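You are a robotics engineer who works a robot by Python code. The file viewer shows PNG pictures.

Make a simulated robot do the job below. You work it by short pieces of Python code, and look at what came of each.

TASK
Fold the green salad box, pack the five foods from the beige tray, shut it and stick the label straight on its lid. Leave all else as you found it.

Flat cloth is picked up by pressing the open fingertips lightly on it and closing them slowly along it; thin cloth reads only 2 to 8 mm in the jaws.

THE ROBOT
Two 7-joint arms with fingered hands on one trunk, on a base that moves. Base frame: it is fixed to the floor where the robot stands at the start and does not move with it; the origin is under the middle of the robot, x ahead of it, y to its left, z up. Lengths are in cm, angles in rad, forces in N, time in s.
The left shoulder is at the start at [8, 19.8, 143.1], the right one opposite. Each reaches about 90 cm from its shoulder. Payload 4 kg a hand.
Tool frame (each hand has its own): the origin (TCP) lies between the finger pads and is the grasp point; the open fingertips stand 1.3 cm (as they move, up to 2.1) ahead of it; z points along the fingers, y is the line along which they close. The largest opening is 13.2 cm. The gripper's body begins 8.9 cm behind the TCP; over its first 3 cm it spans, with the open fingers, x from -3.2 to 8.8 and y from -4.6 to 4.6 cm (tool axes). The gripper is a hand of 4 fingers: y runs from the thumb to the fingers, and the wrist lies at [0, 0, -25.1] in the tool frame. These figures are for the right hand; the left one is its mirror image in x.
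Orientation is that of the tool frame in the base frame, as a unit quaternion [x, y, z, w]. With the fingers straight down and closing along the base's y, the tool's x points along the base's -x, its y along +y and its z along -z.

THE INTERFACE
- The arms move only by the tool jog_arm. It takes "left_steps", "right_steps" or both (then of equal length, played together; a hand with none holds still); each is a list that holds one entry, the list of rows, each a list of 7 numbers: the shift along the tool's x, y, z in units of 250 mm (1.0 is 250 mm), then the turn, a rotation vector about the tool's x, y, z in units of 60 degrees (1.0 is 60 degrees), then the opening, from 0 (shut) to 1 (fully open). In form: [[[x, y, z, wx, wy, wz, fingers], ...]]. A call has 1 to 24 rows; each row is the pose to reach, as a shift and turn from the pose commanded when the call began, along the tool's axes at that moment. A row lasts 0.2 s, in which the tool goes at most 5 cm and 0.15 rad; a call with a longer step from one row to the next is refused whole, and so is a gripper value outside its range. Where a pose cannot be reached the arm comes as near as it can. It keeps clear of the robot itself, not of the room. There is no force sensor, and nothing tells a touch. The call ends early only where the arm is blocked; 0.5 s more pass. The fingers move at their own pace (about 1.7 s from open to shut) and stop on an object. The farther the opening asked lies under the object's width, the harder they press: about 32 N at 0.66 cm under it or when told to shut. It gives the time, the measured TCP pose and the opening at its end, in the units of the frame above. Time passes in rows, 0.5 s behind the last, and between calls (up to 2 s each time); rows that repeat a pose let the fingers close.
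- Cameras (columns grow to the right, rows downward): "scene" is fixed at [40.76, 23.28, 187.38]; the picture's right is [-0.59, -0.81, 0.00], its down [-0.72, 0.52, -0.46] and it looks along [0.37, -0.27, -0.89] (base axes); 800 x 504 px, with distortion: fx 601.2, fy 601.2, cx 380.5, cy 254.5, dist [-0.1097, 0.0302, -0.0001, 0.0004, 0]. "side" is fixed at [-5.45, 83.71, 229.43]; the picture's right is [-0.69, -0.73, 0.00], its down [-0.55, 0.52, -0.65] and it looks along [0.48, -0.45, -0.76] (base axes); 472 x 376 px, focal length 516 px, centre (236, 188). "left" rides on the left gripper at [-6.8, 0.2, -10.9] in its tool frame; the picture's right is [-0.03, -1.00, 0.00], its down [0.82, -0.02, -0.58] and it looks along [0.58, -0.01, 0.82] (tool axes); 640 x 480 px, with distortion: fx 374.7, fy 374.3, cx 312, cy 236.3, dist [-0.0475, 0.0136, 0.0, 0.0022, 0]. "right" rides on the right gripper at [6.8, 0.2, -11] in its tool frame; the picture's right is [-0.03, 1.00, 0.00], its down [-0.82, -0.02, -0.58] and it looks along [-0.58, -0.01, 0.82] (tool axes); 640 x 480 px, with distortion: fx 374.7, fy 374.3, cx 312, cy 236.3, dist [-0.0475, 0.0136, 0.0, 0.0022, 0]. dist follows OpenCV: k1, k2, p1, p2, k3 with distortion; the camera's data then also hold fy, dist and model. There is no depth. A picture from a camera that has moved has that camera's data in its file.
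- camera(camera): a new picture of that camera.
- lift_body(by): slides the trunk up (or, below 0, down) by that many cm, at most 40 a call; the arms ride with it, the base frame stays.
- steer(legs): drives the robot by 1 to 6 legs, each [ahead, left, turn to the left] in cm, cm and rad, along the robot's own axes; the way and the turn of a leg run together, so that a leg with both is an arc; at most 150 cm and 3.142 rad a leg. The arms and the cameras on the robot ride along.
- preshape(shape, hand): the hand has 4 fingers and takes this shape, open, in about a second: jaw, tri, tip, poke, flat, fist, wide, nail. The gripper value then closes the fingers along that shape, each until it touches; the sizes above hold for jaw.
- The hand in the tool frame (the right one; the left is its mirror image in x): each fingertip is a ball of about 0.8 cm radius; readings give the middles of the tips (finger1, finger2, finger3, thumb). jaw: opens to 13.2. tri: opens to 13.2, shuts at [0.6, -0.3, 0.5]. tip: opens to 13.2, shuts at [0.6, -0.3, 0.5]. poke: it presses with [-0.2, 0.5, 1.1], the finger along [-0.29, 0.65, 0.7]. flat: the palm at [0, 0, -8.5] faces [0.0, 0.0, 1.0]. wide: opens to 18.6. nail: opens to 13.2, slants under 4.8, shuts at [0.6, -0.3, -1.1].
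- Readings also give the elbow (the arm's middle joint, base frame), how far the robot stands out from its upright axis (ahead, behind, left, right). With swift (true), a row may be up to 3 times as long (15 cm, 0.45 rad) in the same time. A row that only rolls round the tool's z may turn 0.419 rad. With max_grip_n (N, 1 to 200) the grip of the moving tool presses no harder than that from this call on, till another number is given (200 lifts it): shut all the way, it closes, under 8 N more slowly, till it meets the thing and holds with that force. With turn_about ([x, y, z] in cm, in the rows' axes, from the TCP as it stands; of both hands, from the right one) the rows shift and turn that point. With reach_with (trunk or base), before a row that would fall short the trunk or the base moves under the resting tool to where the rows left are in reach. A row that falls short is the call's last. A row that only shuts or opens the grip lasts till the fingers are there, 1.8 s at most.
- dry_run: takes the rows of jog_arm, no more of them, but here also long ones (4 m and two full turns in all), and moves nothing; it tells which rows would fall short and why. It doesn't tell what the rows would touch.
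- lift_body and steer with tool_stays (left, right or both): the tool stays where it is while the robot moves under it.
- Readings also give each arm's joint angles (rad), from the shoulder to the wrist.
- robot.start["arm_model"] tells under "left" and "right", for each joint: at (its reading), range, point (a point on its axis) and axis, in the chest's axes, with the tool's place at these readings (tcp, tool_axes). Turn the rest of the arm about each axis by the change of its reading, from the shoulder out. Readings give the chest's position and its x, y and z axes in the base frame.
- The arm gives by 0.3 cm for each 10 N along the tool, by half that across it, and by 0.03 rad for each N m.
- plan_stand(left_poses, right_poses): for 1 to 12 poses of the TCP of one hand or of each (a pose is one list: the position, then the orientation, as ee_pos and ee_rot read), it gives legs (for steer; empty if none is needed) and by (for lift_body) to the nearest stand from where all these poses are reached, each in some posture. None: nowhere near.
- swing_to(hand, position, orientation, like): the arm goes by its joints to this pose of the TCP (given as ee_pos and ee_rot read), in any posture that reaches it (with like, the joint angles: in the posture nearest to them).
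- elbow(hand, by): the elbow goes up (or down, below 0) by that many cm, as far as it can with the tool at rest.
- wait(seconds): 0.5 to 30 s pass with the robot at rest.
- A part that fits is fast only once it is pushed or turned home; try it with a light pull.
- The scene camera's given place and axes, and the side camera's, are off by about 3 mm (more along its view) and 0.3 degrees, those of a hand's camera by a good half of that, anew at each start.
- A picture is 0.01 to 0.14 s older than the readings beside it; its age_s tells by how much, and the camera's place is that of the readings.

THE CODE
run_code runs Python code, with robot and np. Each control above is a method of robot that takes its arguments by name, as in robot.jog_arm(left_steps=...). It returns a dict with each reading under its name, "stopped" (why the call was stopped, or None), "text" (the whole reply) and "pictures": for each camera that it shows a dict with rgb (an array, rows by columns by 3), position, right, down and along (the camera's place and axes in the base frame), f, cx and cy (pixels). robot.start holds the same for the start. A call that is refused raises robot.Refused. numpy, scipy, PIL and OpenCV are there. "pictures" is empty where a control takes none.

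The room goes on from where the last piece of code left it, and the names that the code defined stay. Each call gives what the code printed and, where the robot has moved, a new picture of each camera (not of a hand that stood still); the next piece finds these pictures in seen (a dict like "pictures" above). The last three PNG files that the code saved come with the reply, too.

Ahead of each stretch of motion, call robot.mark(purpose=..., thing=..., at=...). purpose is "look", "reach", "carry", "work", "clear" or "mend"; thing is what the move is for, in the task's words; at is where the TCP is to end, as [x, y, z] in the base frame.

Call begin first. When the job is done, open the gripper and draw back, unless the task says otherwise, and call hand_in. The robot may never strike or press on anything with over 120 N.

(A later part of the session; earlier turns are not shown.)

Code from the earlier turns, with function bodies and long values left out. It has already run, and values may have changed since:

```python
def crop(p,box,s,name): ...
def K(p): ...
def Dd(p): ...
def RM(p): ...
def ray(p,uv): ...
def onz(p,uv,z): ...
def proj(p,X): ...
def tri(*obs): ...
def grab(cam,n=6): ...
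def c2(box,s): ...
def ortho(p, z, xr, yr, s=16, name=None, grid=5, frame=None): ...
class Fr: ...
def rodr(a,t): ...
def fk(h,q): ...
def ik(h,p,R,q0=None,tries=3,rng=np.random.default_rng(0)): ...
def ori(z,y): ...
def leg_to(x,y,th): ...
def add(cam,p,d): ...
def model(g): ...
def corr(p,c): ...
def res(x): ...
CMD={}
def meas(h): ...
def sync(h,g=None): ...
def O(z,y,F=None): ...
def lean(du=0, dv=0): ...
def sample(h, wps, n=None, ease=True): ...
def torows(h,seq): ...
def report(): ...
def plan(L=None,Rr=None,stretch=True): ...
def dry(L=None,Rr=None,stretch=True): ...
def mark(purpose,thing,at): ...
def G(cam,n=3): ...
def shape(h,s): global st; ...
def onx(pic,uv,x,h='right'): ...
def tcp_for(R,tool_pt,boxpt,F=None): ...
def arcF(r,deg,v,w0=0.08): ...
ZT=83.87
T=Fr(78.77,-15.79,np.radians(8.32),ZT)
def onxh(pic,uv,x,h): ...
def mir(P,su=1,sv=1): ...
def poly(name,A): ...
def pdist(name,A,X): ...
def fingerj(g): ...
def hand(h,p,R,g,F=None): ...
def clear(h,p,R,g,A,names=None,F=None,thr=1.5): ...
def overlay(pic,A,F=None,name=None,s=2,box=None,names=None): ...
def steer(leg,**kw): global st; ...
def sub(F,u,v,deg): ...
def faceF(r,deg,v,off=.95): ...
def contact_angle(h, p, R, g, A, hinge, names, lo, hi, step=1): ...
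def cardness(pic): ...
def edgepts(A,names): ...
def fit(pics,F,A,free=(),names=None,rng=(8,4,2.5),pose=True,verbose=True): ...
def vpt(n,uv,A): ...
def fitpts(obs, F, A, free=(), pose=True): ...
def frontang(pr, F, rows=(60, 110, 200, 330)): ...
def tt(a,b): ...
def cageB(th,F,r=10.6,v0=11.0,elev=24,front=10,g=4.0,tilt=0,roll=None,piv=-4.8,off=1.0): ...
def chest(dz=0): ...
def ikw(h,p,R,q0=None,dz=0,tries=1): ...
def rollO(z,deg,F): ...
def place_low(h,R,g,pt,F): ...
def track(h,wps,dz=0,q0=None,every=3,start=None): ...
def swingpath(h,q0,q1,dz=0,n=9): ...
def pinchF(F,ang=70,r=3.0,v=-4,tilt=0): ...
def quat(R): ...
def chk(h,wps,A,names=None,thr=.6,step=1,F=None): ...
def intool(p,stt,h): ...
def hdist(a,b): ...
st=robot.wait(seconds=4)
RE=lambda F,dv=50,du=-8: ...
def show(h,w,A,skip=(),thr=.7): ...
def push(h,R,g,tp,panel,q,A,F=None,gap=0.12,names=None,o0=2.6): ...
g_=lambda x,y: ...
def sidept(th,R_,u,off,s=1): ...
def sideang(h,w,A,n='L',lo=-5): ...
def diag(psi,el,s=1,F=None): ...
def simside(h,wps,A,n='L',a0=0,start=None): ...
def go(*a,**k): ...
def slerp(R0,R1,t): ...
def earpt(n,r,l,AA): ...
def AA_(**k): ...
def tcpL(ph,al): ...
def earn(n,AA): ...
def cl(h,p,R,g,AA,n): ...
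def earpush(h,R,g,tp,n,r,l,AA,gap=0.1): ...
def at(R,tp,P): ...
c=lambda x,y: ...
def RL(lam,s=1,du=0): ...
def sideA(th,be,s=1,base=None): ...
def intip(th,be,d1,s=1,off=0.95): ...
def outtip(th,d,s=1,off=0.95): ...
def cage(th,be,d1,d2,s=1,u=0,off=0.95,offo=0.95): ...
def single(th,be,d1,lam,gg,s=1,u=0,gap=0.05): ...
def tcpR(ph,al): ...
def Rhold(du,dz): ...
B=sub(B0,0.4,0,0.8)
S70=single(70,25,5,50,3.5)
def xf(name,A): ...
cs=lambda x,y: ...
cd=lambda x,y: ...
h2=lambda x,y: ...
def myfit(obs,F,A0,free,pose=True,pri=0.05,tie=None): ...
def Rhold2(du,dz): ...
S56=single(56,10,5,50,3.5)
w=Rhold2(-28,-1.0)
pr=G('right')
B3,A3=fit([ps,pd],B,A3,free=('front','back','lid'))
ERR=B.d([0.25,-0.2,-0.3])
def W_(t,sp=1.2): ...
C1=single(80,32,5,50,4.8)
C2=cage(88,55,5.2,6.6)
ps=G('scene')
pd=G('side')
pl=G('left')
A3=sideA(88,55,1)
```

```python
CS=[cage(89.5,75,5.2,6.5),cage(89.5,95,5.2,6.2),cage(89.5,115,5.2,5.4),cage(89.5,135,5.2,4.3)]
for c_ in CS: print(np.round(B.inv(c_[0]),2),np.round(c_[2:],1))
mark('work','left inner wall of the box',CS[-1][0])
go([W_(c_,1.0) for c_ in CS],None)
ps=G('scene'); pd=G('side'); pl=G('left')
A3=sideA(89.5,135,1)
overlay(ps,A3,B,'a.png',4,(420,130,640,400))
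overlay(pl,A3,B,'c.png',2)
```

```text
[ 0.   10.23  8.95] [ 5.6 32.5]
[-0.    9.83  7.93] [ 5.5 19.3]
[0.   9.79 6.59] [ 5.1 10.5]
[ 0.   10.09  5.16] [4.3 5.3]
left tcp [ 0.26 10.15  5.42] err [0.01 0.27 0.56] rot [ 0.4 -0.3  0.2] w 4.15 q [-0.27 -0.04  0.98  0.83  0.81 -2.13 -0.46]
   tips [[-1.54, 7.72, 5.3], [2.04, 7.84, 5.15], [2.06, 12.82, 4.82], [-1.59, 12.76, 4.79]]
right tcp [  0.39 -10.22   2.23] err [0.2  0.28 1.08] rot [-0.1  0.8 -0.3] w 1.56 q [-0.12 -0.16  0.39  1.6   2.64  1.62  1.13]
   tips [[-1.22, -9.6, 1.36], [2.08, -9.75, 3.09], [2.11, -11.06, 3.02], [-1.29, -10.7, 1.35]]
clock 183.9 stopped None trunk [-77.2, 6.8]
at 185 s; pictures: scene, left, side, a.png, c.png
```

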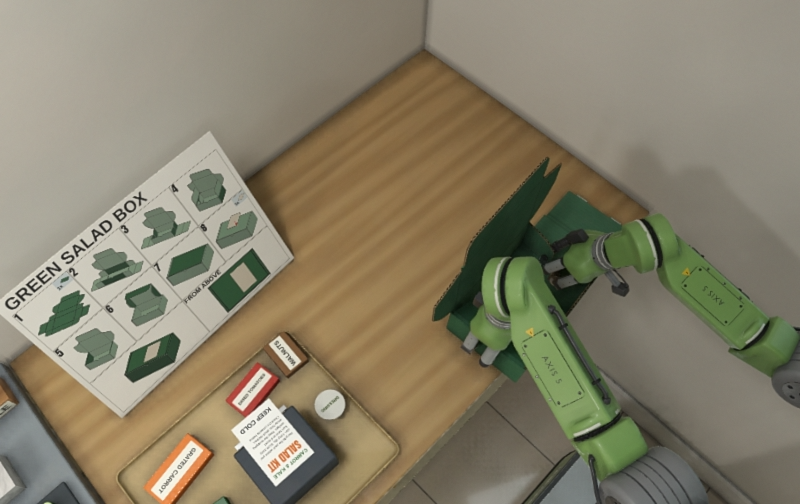

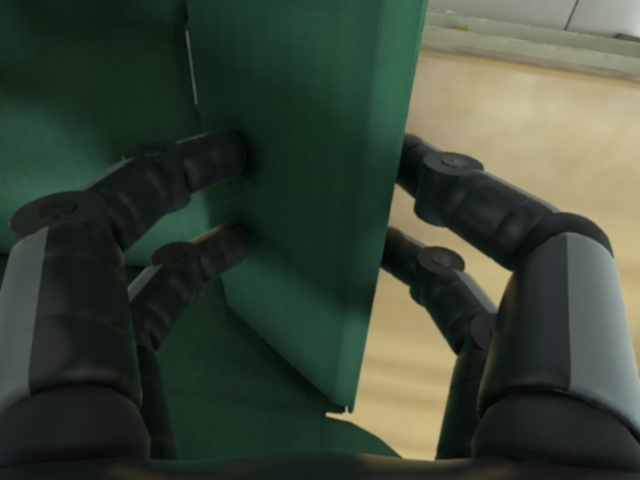

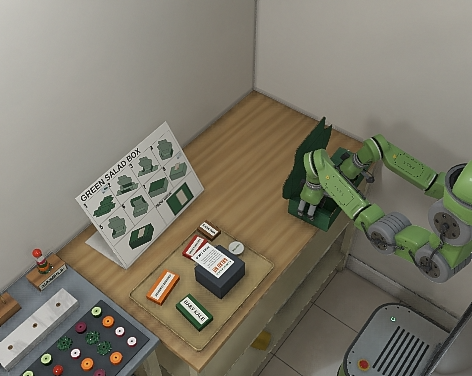

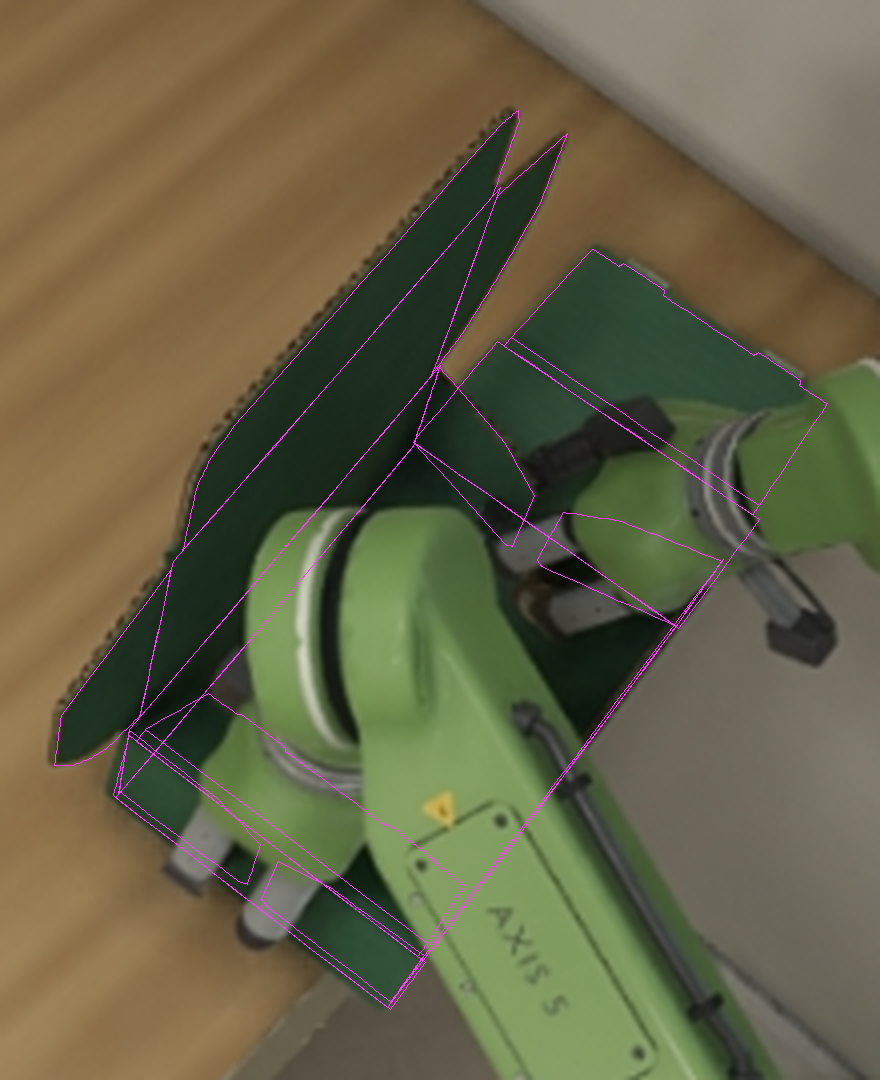

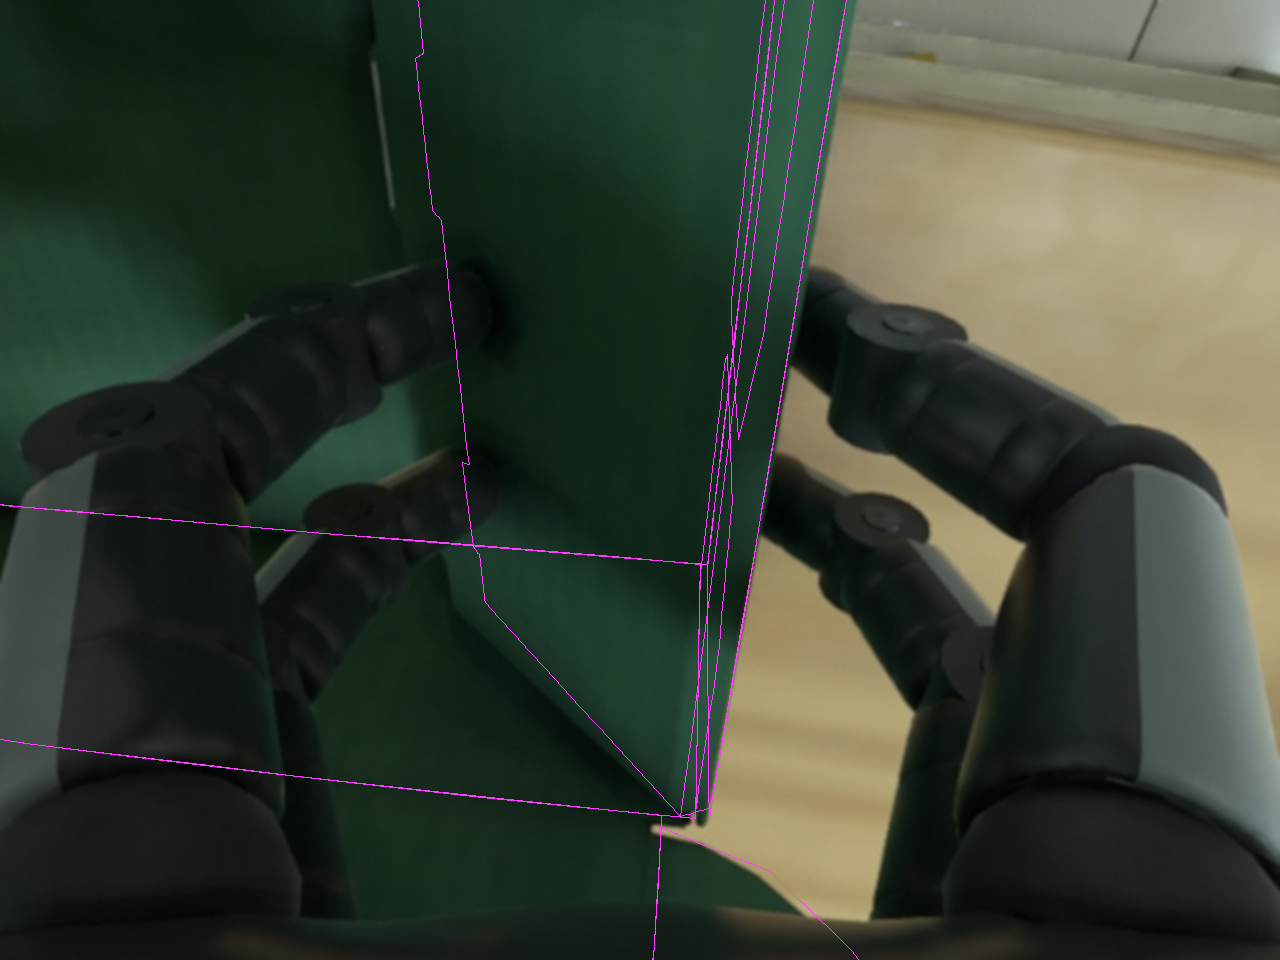

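```python
ERR=B.d([0.0,-0.22,-0.45])
CS=[cage(90,150,5.2,3.4),cage(90,165,5.2,2.8),cage(90,176,5.2,2.6)]
for c_ in CS: print(np.round(B.inv(c_[0]),2),np.round(c_[2:],1))
WC=[(CS[0][0]+ERR,RL(2),CS[0][2],-2),(CS[1][0]+ERR,RL(0),CS[1][2],-2),(CS[2][0]+ERR,RL(0),CS[2][2],-2),(B([0,11.7,2.95])+ERR,RL(0),0.0,-3)]
mark('work','left inner wall of the box',WC[-1][0])
r=go(WC,None)
print(st['text'][:300])
ps=G('scene'); pd=G('side'); pl=G('left')
A3=sideA(90,180,1)
overlay(ps,A3,B,'a.png',4,(420,130,640,400))
crop(pl,(160,0,480,480),2,'b.png')
overlay(pl,A3,B,'c.png',2,(160,0,480,480))
```

```text
[ 0.   10.48  4.14] [3.4 3.3]
[-0.   11.03  3.43] [2.3 0.9]
[-0.   11.47  3.13] [ 1.3 -2.9]
left tcp [ 0.07 10.86  4.61] err [ 0.07 -0.62  2.11] rot [-1.  -1.  -0.2] w 3.04 q [-0.28 -0.03  0.95  0.82  0.74 -2.12 -0.46]
   tips [[-1.72, 9.65, 4.75], [1.86, 9.66, 4.67], [1.91, 12.66, 4.27], [-1.81, 12.66, 4.35]]
right tcp [  0.32 -10.34   2.25] err [0.12 0.17 1.1 ] rot [ 0.1  0.4 -0.5] w 1.61 q [-0.12 -0.15  0.38  1.6   2.64  1.61  1.14]
   tips [[-1.29, -9.71, 1.37], [1.99, -9.87, 3.12], [2.02, -11.18, 3.05], [-1.36, -10.81, 1.36]]
clock 186.9 stopped None trunk [-77.2, 6.8]
clock: 186.9
left_ee_pos: [57.22, -11.04, 88.48]
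left_ee_rot: [0.993, 0.114, 0.01, 0.008]
left_gripper_width: 3.04
left_shape: jaw
left_fingertips: [[-1.78, 1.21, -0.15], [1.79, 1.19, -0.01], [1.83, -1.82, 0.34], [-1.89, -1.8, 0.19]]
left_joint angles: [-0.284, -0.031, 0.948, 0.819, 0.742, -2.122, -
at 187 s; pictures: scene, left, side, a.png, b.png, c.png
```

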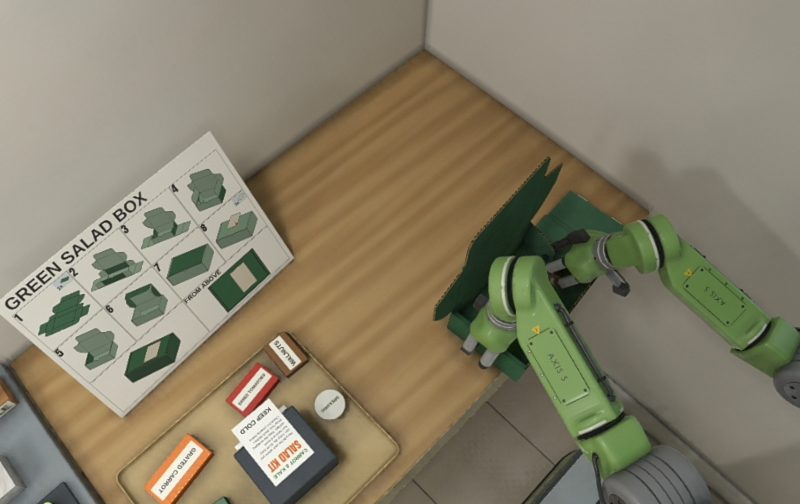

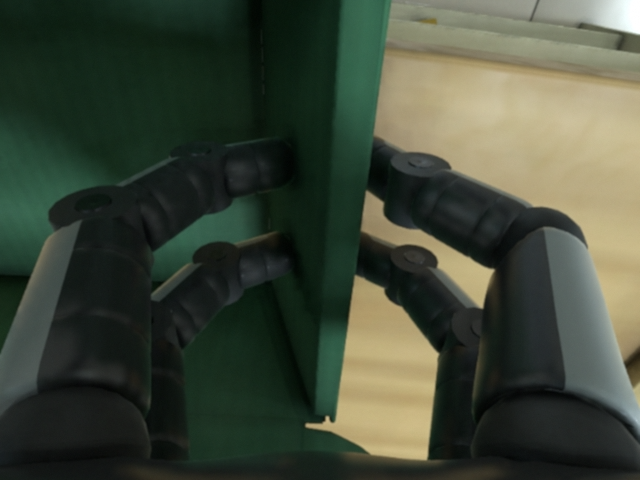

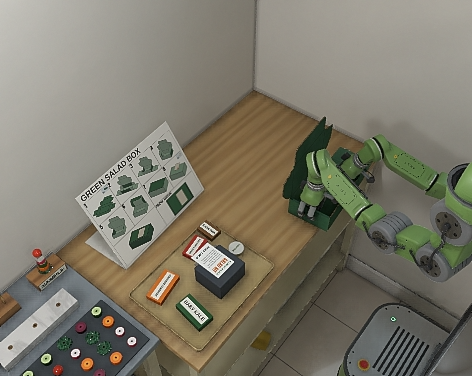

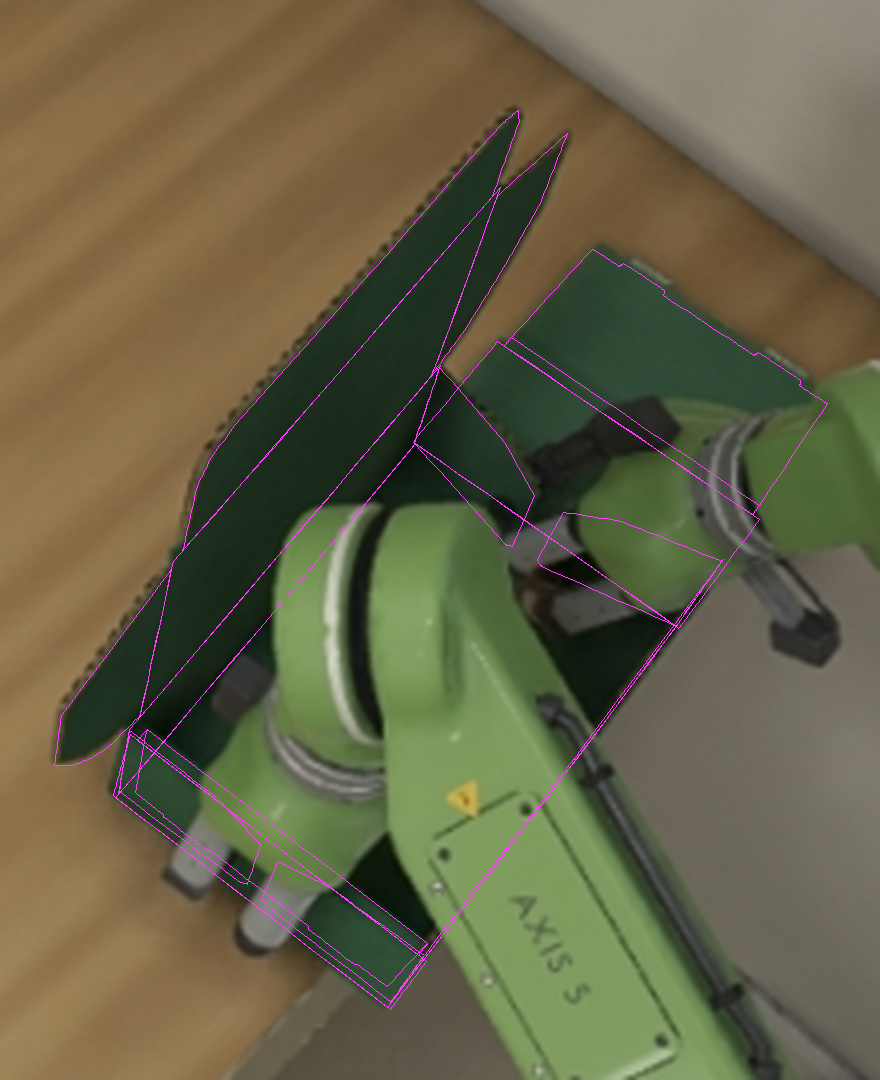

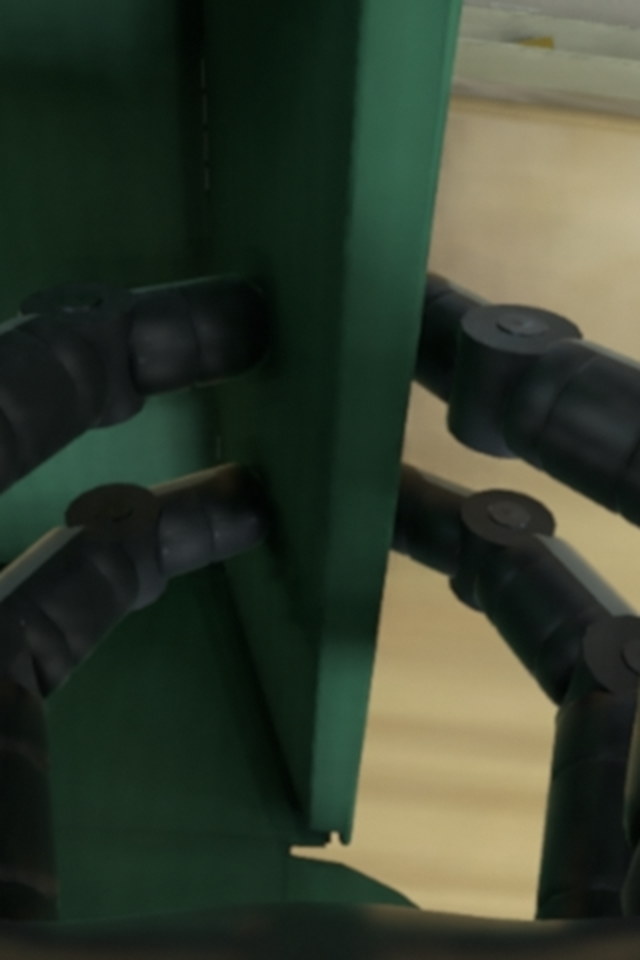

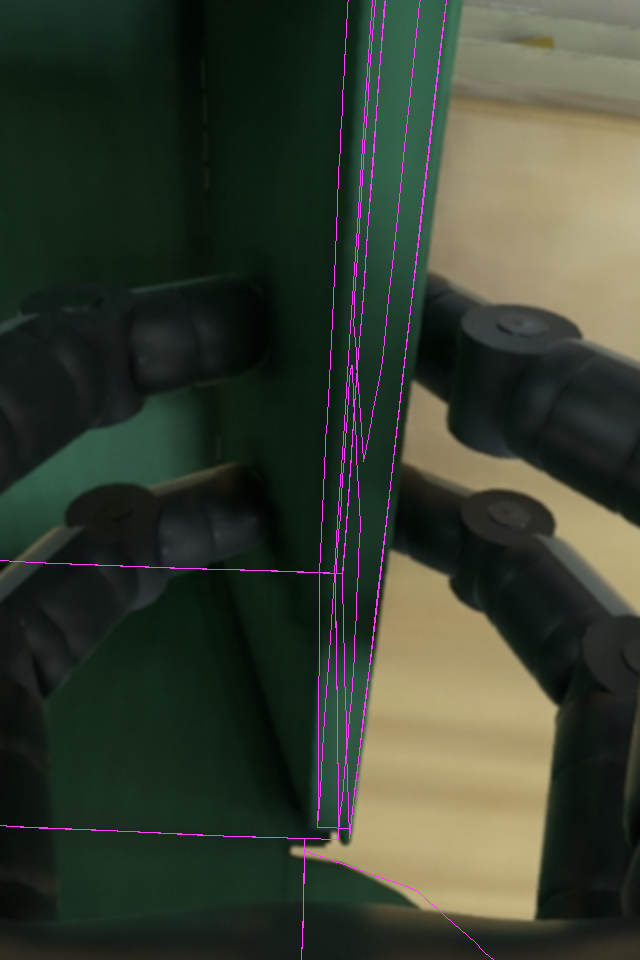

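```python
WC=[(B([0,11.1,4.3]),RL(3),0,-3),(B([0,11.4,4.4]),RL(7),0,-3)]
mark('mend','left inner wall of the box',WC[-1][0])
r=go(WC,None)
ps=G('scene'); pd=G('side'); pl=G('left')
A3=sideA(90,180,1)
def gam(p,gm=0.55):
    q=dict(p); q['rgb']=(255*(np.asarray(p['rgb'],float)/255)**gm).astype(np.uint8); return q
crop(gam(pl),(160,0,480,480),2,'b.png')
overlay(gam(pl),A3,B,'c.png',2,(160,0,480,480))
```

```text
left tcp [-0.22 11.45  4.68] err [-0.22  0.05  0.28] rot [ 0.5 -0.3  0.1] w 2.5 q [-0.23 -0.09  0.98  0.86  0.83 -2.11 -0.51]
   tips [[-2.0, 10.78, 5.03], [1.54, 10.74, 4.91], [1.59, 12.57, 4.44], [-2.1, 12.64, 4.53]]
right tcp [  0.32 -10.36   2.28] err [0.13 0.14 1.13] rot [-0.2  0.6 -0.4] w 1.71 q [-0.12 -0.16  0.39  1.61  2.64  1.62  1.13]
   tips [[-1.41, -9.82, 1.68], [2.0, -9.88, 3.14], [2.03, -11.19, 3.08], [-1.24, -11.07, 1.61]]
clock 188.7 stopped None trunk [-77.2, 6.8]
at 189 s; pictures: scene, left, side, b.png, c.png
```

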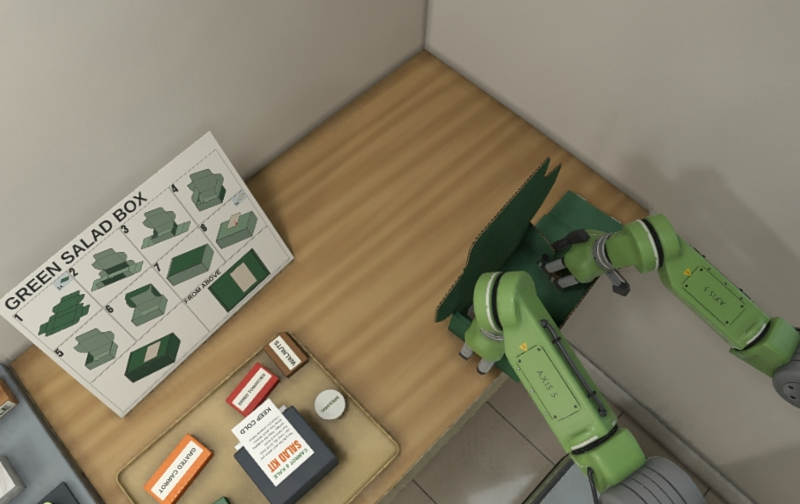

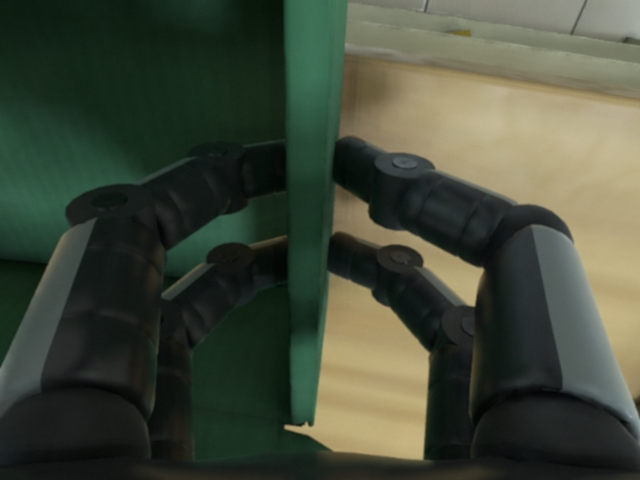

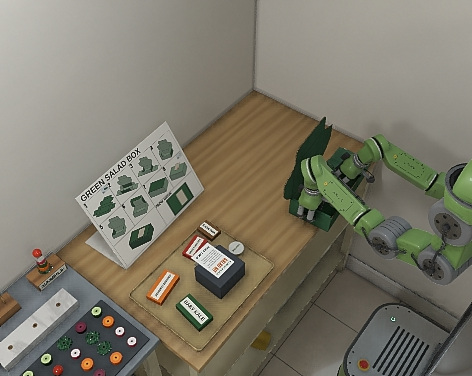

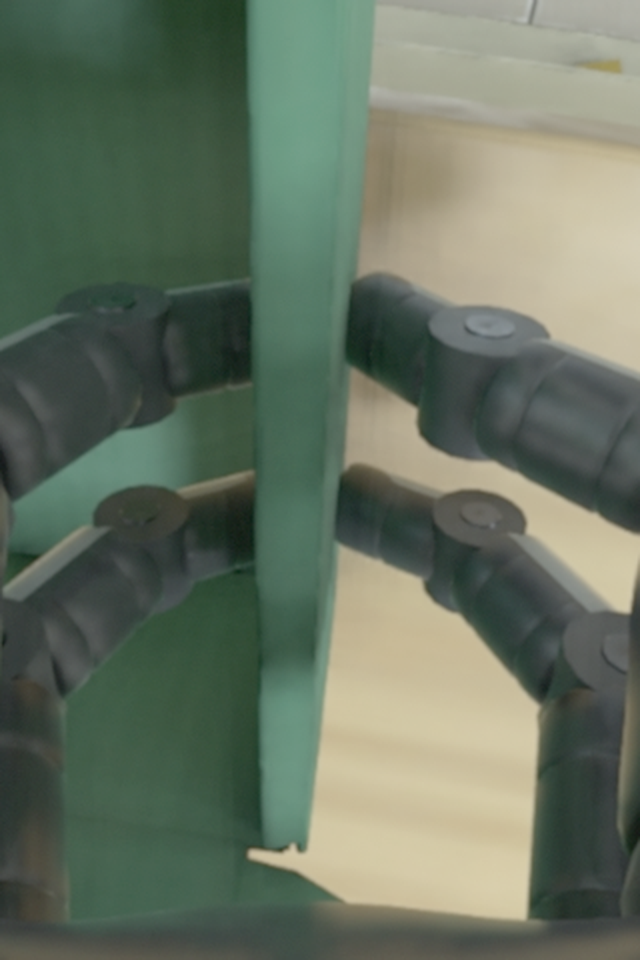

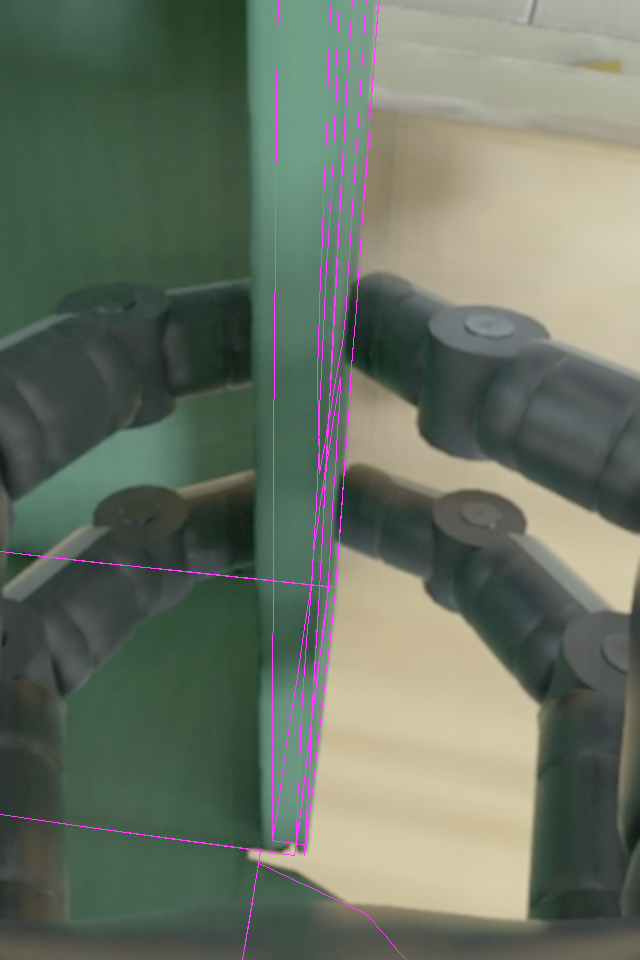

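```python
WC=[(B([0,11.55,3.5]),RL(-2),0,-4)]
mark('work','left inner wall of the box',WC[-1][0])
r=go(WC,None)
print(st['text'])
pl=G('left'); pr=G('right')
crop(gam(pl),(160,0,480,480),2,'b.png')
```

```text
left tcp [-0.35 11.45  4.45] err [-0.35 -0.1   0.95] rot [ 0.2 -0.6 -0.1] w 2.51 q [-0.31 -0.03  0.96  0.8   0.71 -2.15 -0.43]
   tips [[-2.14, 10.74, 4.68], [1.4, 10.71, 4.58], [1.46, 12.59, 4.39], [-2.32, 12.61, 4.36]]
right tcp [  0.26 -10.38   2.2 ] err [0.07 0.13 1.05] rot [-0.2  0.3 -0.3] w 1.69 q [-0.12 -0.16  0.38  1.6   2.64  1.61  1.14]
   tips [[-1.37, -9.83, 1.49], [1.94, -9.9, 3.07], [1.92, -11.13, 2.95], [-1.34, -11.01, 1.47]]
clock 189.9 stopped None trunk [-77.2, 6.8]
clock: 189.9
left_ee_pos: [56.67, -10.56, 88.32]
left_ee_rot: [0.993, 0.115, 0.003, -0.02]
left_gripper_width: 2.51
left_shape: jaw
left_fingertips: [[-1.78, 0.7, -0.28], [1.76, 0.73, -0.14], [1.81, -1.14, 0.12], [-1.97, -1.15, 0.11]]
left_joint angles: [-0.307, -0.028, 0.958, 0.796, 0.707, -2.152, -0.429]
left_elbow: [26.5, -6.22, 112.08]
right_ee_pos: [62.29, -31.66, 86.07]
right_ee_rot: [-0.103, 0.965, 0.024, 0.238]
right_gripper_width: 1.69
right_shape: jaw
right_fingertips: [[1.79, 0.52, -0.14], [-1.88, 0.51, 0.0], [-1.83, -0.72, 0.11], [1.75, -0.66, -0.09]]
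right_joint angles: [-0.12, -0.161, 0.384, 1.604, 2.637, 1.607, 1.138]
right_elbow: [21.61, -41.97, 103.78]
left joints allow a turn about the tool's z of: [2.618, -3.491]
trunk travel left (down, up): [-77.2, 6.8]
robot x, y, heading: [6.09, -24.54, 0.137]
stands out: [57.6, 27.5, 28.3, 27.5]
chest position: [6.39, -24.52, 136.23]
chest axes: [[0.9904, 0.1381, 0.0012], [-0.1381, 0.9904, -0.0002], [-0.0012, 0.0, 1.0]]
at 190 s; pictures: scene, left, side, b.png
```

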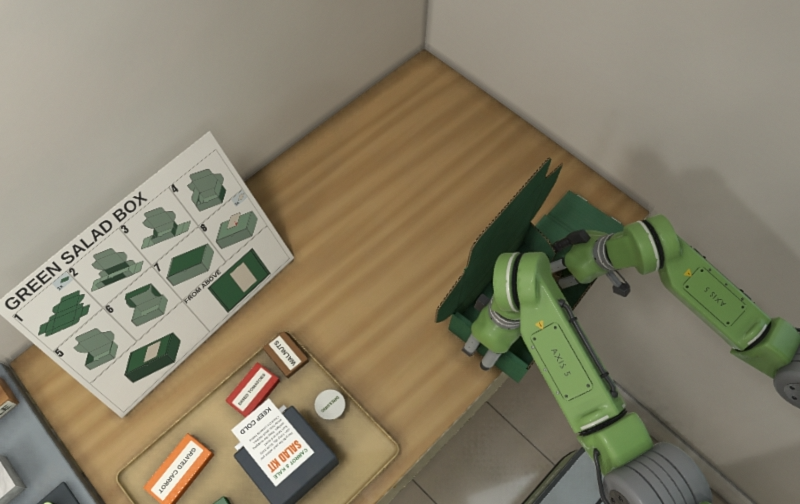

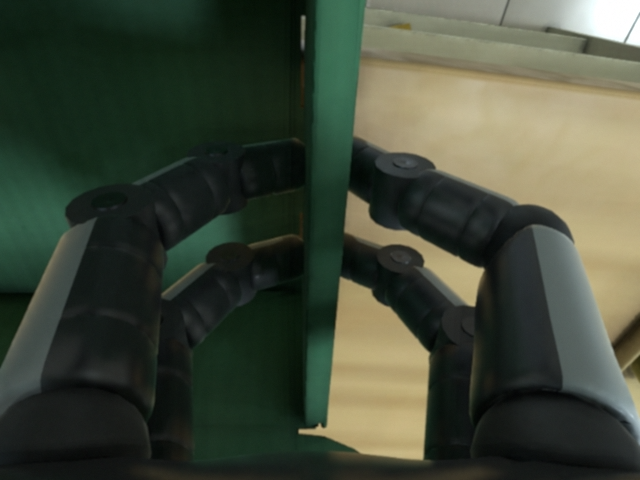

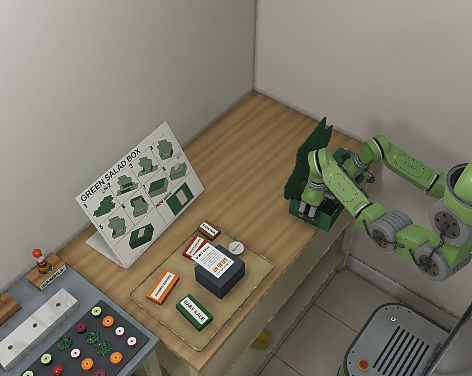

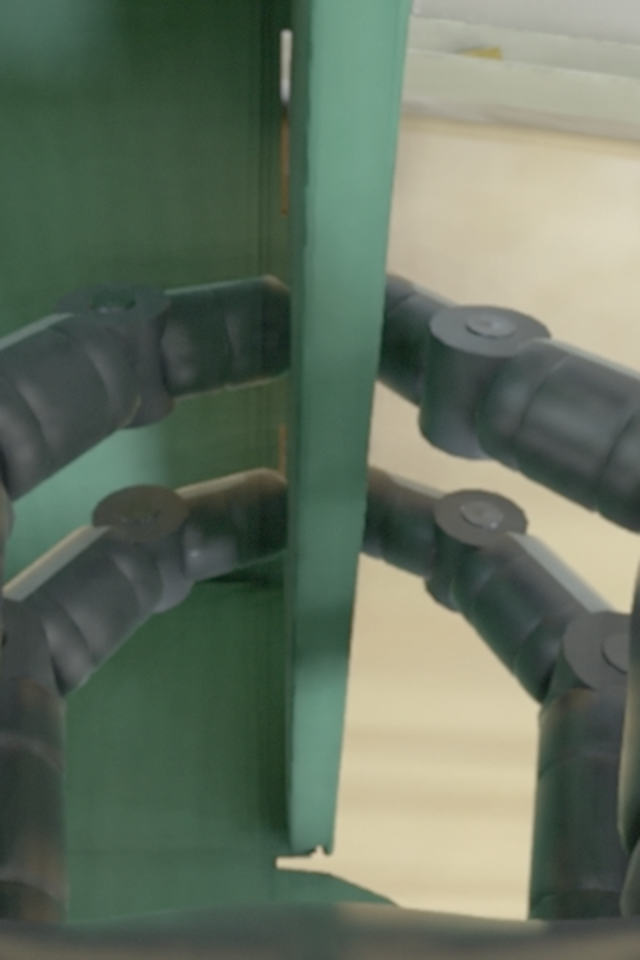

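```python
WC=[(B([0,11.4,4.3]),RL(-2),0,-1),(B([0,11.2,4.3]),RL(-2),2.6,-3)]
mark('work','left inner wall of the box',WC[-1][0])
r=go(WC,None)
pl=G('left')
crop(gam(pl),(160,0,480,480),2,'b.png')
overlay(gam(pl),sideA(90,180,1),B,'c.png',2,(160,0,480,480))
```

```text
left tcp [-0.14 11.17  4.5 ] err [-0.14 -0.03  0.2 ] rot [ 0.3 -0.3 -0.1] w 2.69 q [-0.31 -0.02  0.96  0.79  0.71 -2.16 -0.42]
   tips [[-1.89, 10.51, 4.55], [1.62, 10.39, 4.67], [1.69, 12.65, 4.26], [-2.04, 12.61, 4.33]]
right tcp [  0.27 -10.38   2.2 ] err [0.08 0.12 1.05] rot [-0.1  0.4 -0.4] w 1.69 q [-0.12 -0.16  0.39  1.61  2.64  1.61  1.14]
   tips [[-1.37, -9.83, 1.49], [1.95, -9.9, 3.07], [1.93, -11.13, 2.95], [-1.33, -11.01, 1.47]]
clock 191.2 stopped None trunk [-77.2, 6.8]
at 191 s; pictures: scene, side, b.png, c.png
```

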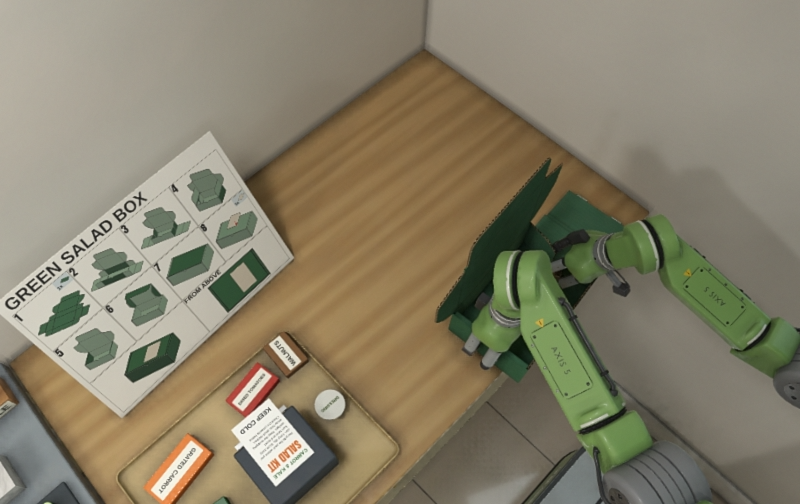

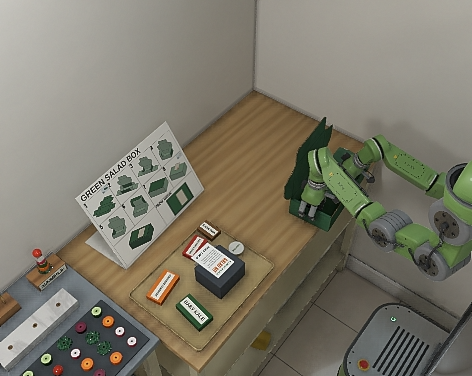

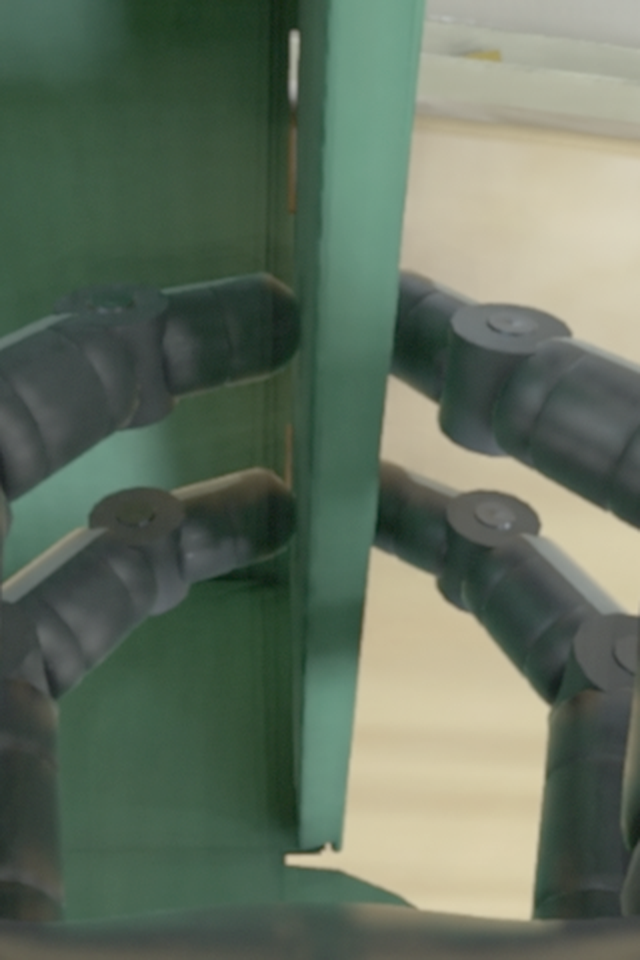

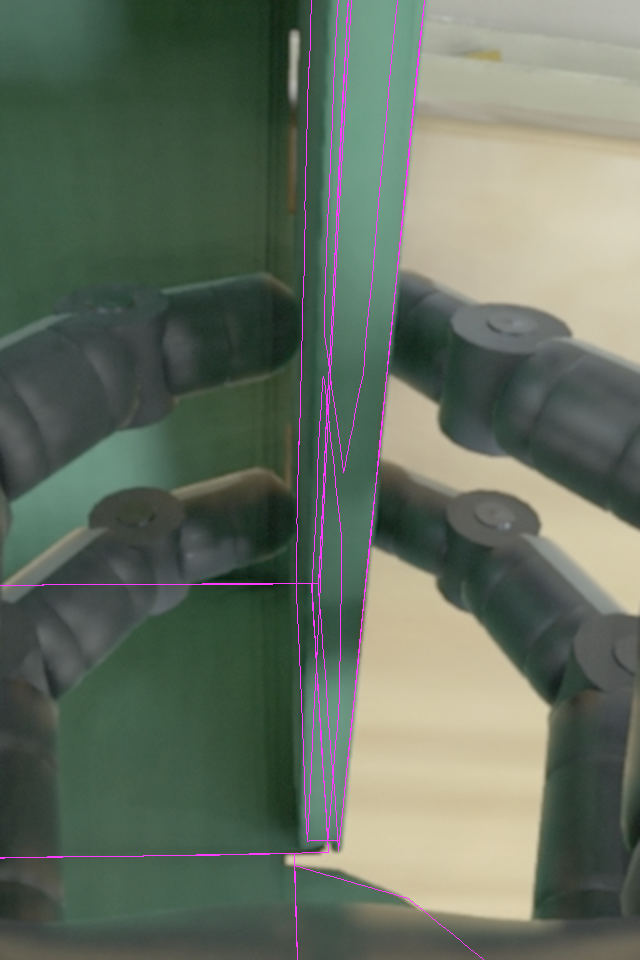

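```python
r=go([(B([0,11.3,4.3]),RL(-2),4.2,-2)],None)
pl=G('left')
crop(gam(pl),(160,0,480,480),2,'b.png')
overlay(gam(pl),sideA(90,180,1),B,'c.png',2,(160,0,480,480))
```

```text
left tcp [-0.17 11.24  4.41] err [-0.17 -0.06  0.11] rot [ 0.2 -0.3 -0.1] w 4.27 q [-0.31 -0.03  0.96  0.79  0.71 -2.16 -0.42]
   tips [[-1.94, 8.34, 3.68], [1.65, 8.42, 3.82], [1.65, 14.12, 4.03], [-2.09, 14.11, 4.04]]
right tcp [  0.27 -10.38   2.2 ] err [0.08 0.12 1.05] rot [-0.1  0.4 -0.4] w 1.69 q [-0.12 -0.16  0.39  1.61  2.64  1.61  1.14]
   tips [[-1.37, -9.83, 1.49], [1.95, -9.9, 3.07], [1.93, -11.13, 2.95], [-1.33, -11.01, 1.47]]
clock 193.0 stopped None trunk [-77.2, 6.8]
at 193 s; pictures: scene, left, side, b.png, c.png
```

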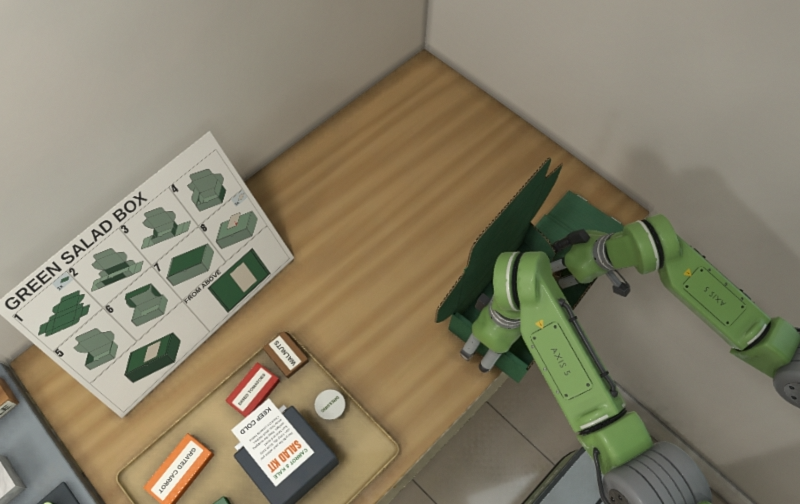

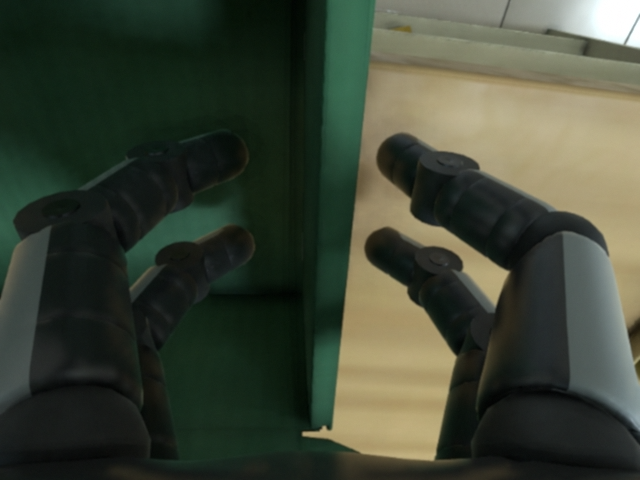

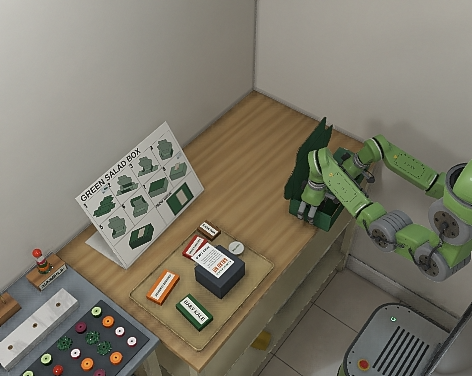

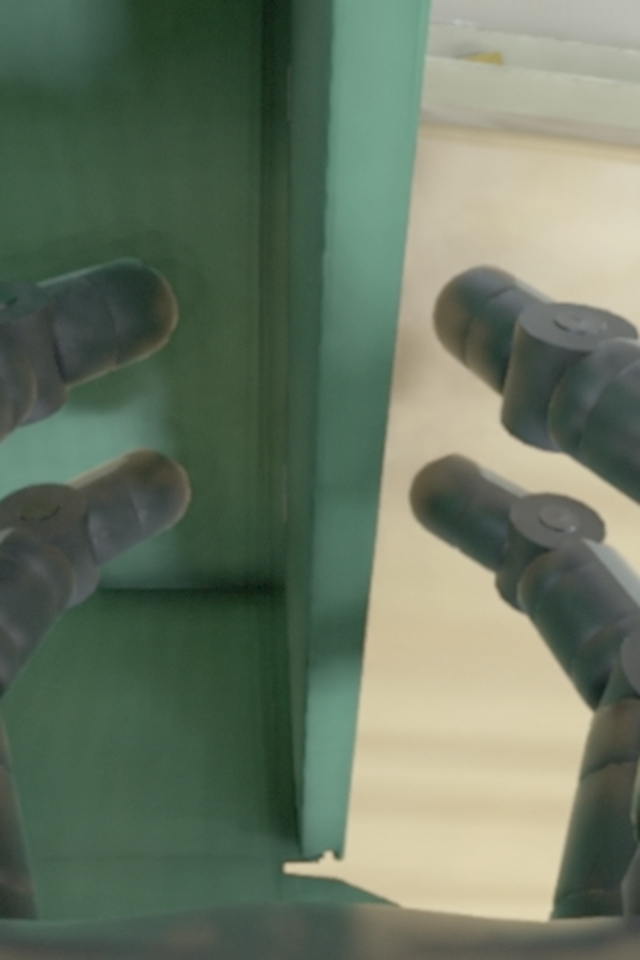

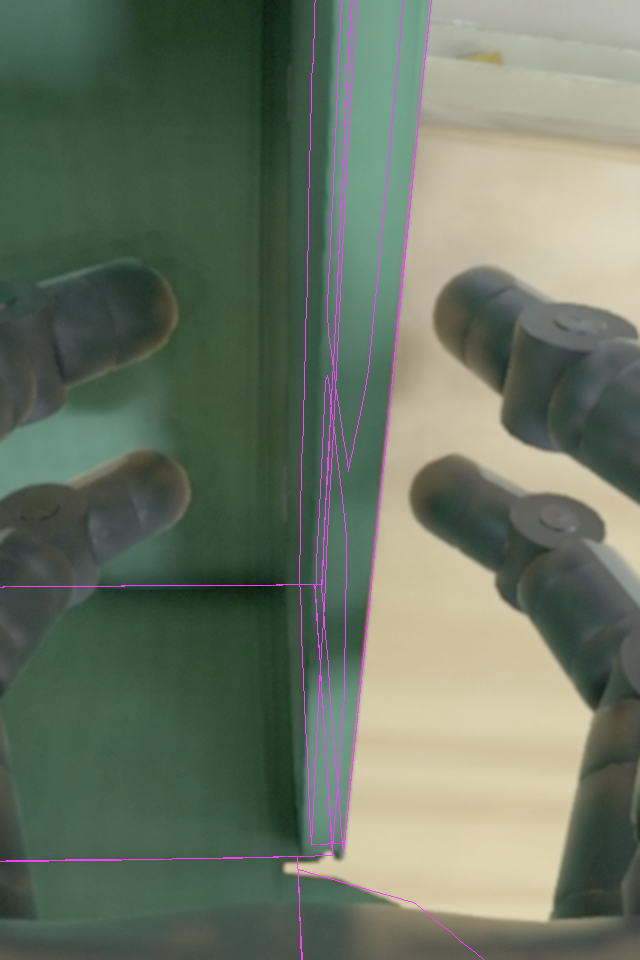

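```python
pR,RRm=meas('right')[:2]
print(T.inv(B([0,0,0])))
dest=T([-12.5,11,0])-B([0,0,0])
mark('carry','green salad box',B([0,11.6,4.4])+dest)
go([(B([0.1,11.65,4.3]),RL(0),0,-4),(B([0.1,11.65,5.2]),RL(0),0,-2)],[(CMD['right'][0],CMD['right'][1],0,-3),(pR+np.array([0,0,1.1]),CMD['right'][1],0,-3)],rep=False)
hd=st['robot x, y, heading'][2]
leg=[float(dest[0]*np.cos(hd)+dest[1]*np.sin(hd)),float(-dest[0]*np.sin(hd)+dest[1]*np.cos(hd)),0]
print(leg)
p0=meas('left')[0].copy(); q0=meas('right')[0].copy()
steer(leg)
p1=meas('left')[0]; q1=meas('right')[0]
print(p1-p0,q1-q0,st['robot x, y, heading'],st['stopped'])
report()
```

```text
[-19.766  -3.002   0.   ]
[7.150417062675917, 14.061569652637157, 0]
base [12.0, -9.79, 0.137] None
[ 5.31 15.08 -0.09] [ 5.23 15.09 -0.05] [12.0, -9.79, 0.137] None
left tcp [ 8.47 25.18  5.27] err [-0.77  0.53  0.07] rot [-0.1  0.1 -0.2] w 0.55 q [-0.28 -0.06  1.    0.81  0.76 -2.18 -0.44]
   tips [[6.7, 24.3, 4.95], [10.29, 24.42, 4.91], [10.23, 26.18, 4.84], [6.58, 26.08, 4.75]]
right tcp [8.77 3.14 3.43] err [-0.65  0.52  0.13] rot [-0.2  0.2 -0.2] w 1.57 q [-0.13 -0.18  0.41  1.64  2.62  1.66  1.12]
   tips [[7.11, 3.65, 2.63], [10.44, 3.62, 4.31], [10.43, 2.39, 4.19], [7.19, 2.41, 2.62]]
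clock 197.4 stopped None trunk [-77.1, 6.9]
at 197 s; pictures: scene, right, left, side
```

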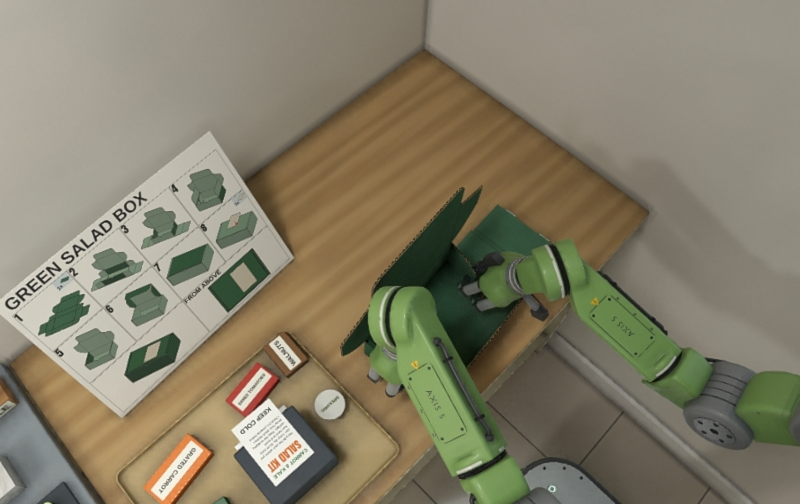

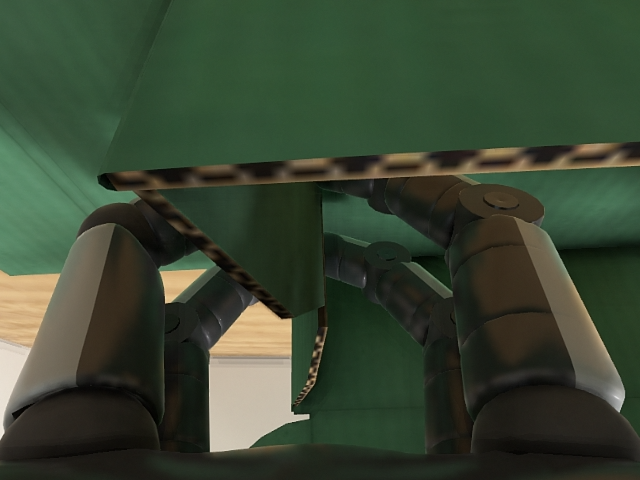

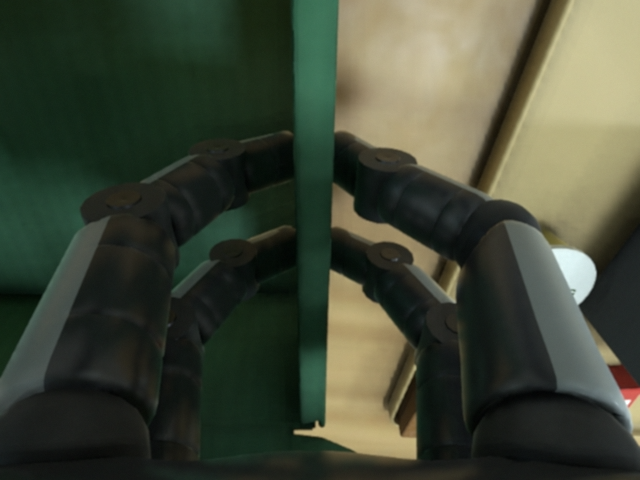

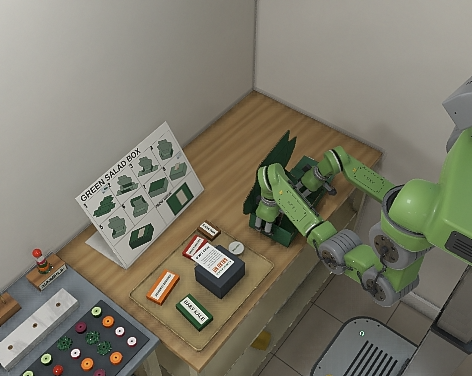

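```python
print(st['chest position'],st['robot x, y, heading'])
Bn=Fr(*(B([0,0,0])[:2]+np.array([5.28,15.08])),np.arctan2(B.R[1,0],B.R[0,0]),ZT)
print(np.round(Bn.R-B.R,3).max(), T.inv(Bn([0,0,0])))
for h in ('left','right'):
    c0=CMD[h]; print(h,type(c0),len(c0),np.round(B.R.T@(meas(h)[0]-c0[0]),2),c0[2])
ps=G('scene'); pd=G('side'); pl=G('left'); pr=G('right')
A=sideA(90,180,1,AA_(front=87,back=87,earBL=90,earFL=90,earFR=103,earBR=106,lid=1))
Bl=Fr(*Bn([0,0,0])[:2],np.arctan2(B.R[1,0],B.R[0,0]),ZT+0.8)
overlay(ps,A,Bl,'a.png',3,(320,160,600,440))
overlay(gam(pl),A,Bl,'b.png',1)
```

```text
[12.0, -9.51, 136.19] [12.0, -9.79, 0.137]
0.0 [-12.359  11.155   0.   ]
left <class 'list'> 3 [-0.77  0.53  0.07] 0.0
right <class 'list'> 3 [-0.65  0.52  0.13] 0.0
at 197 s; pictures: a.png, b.png
```

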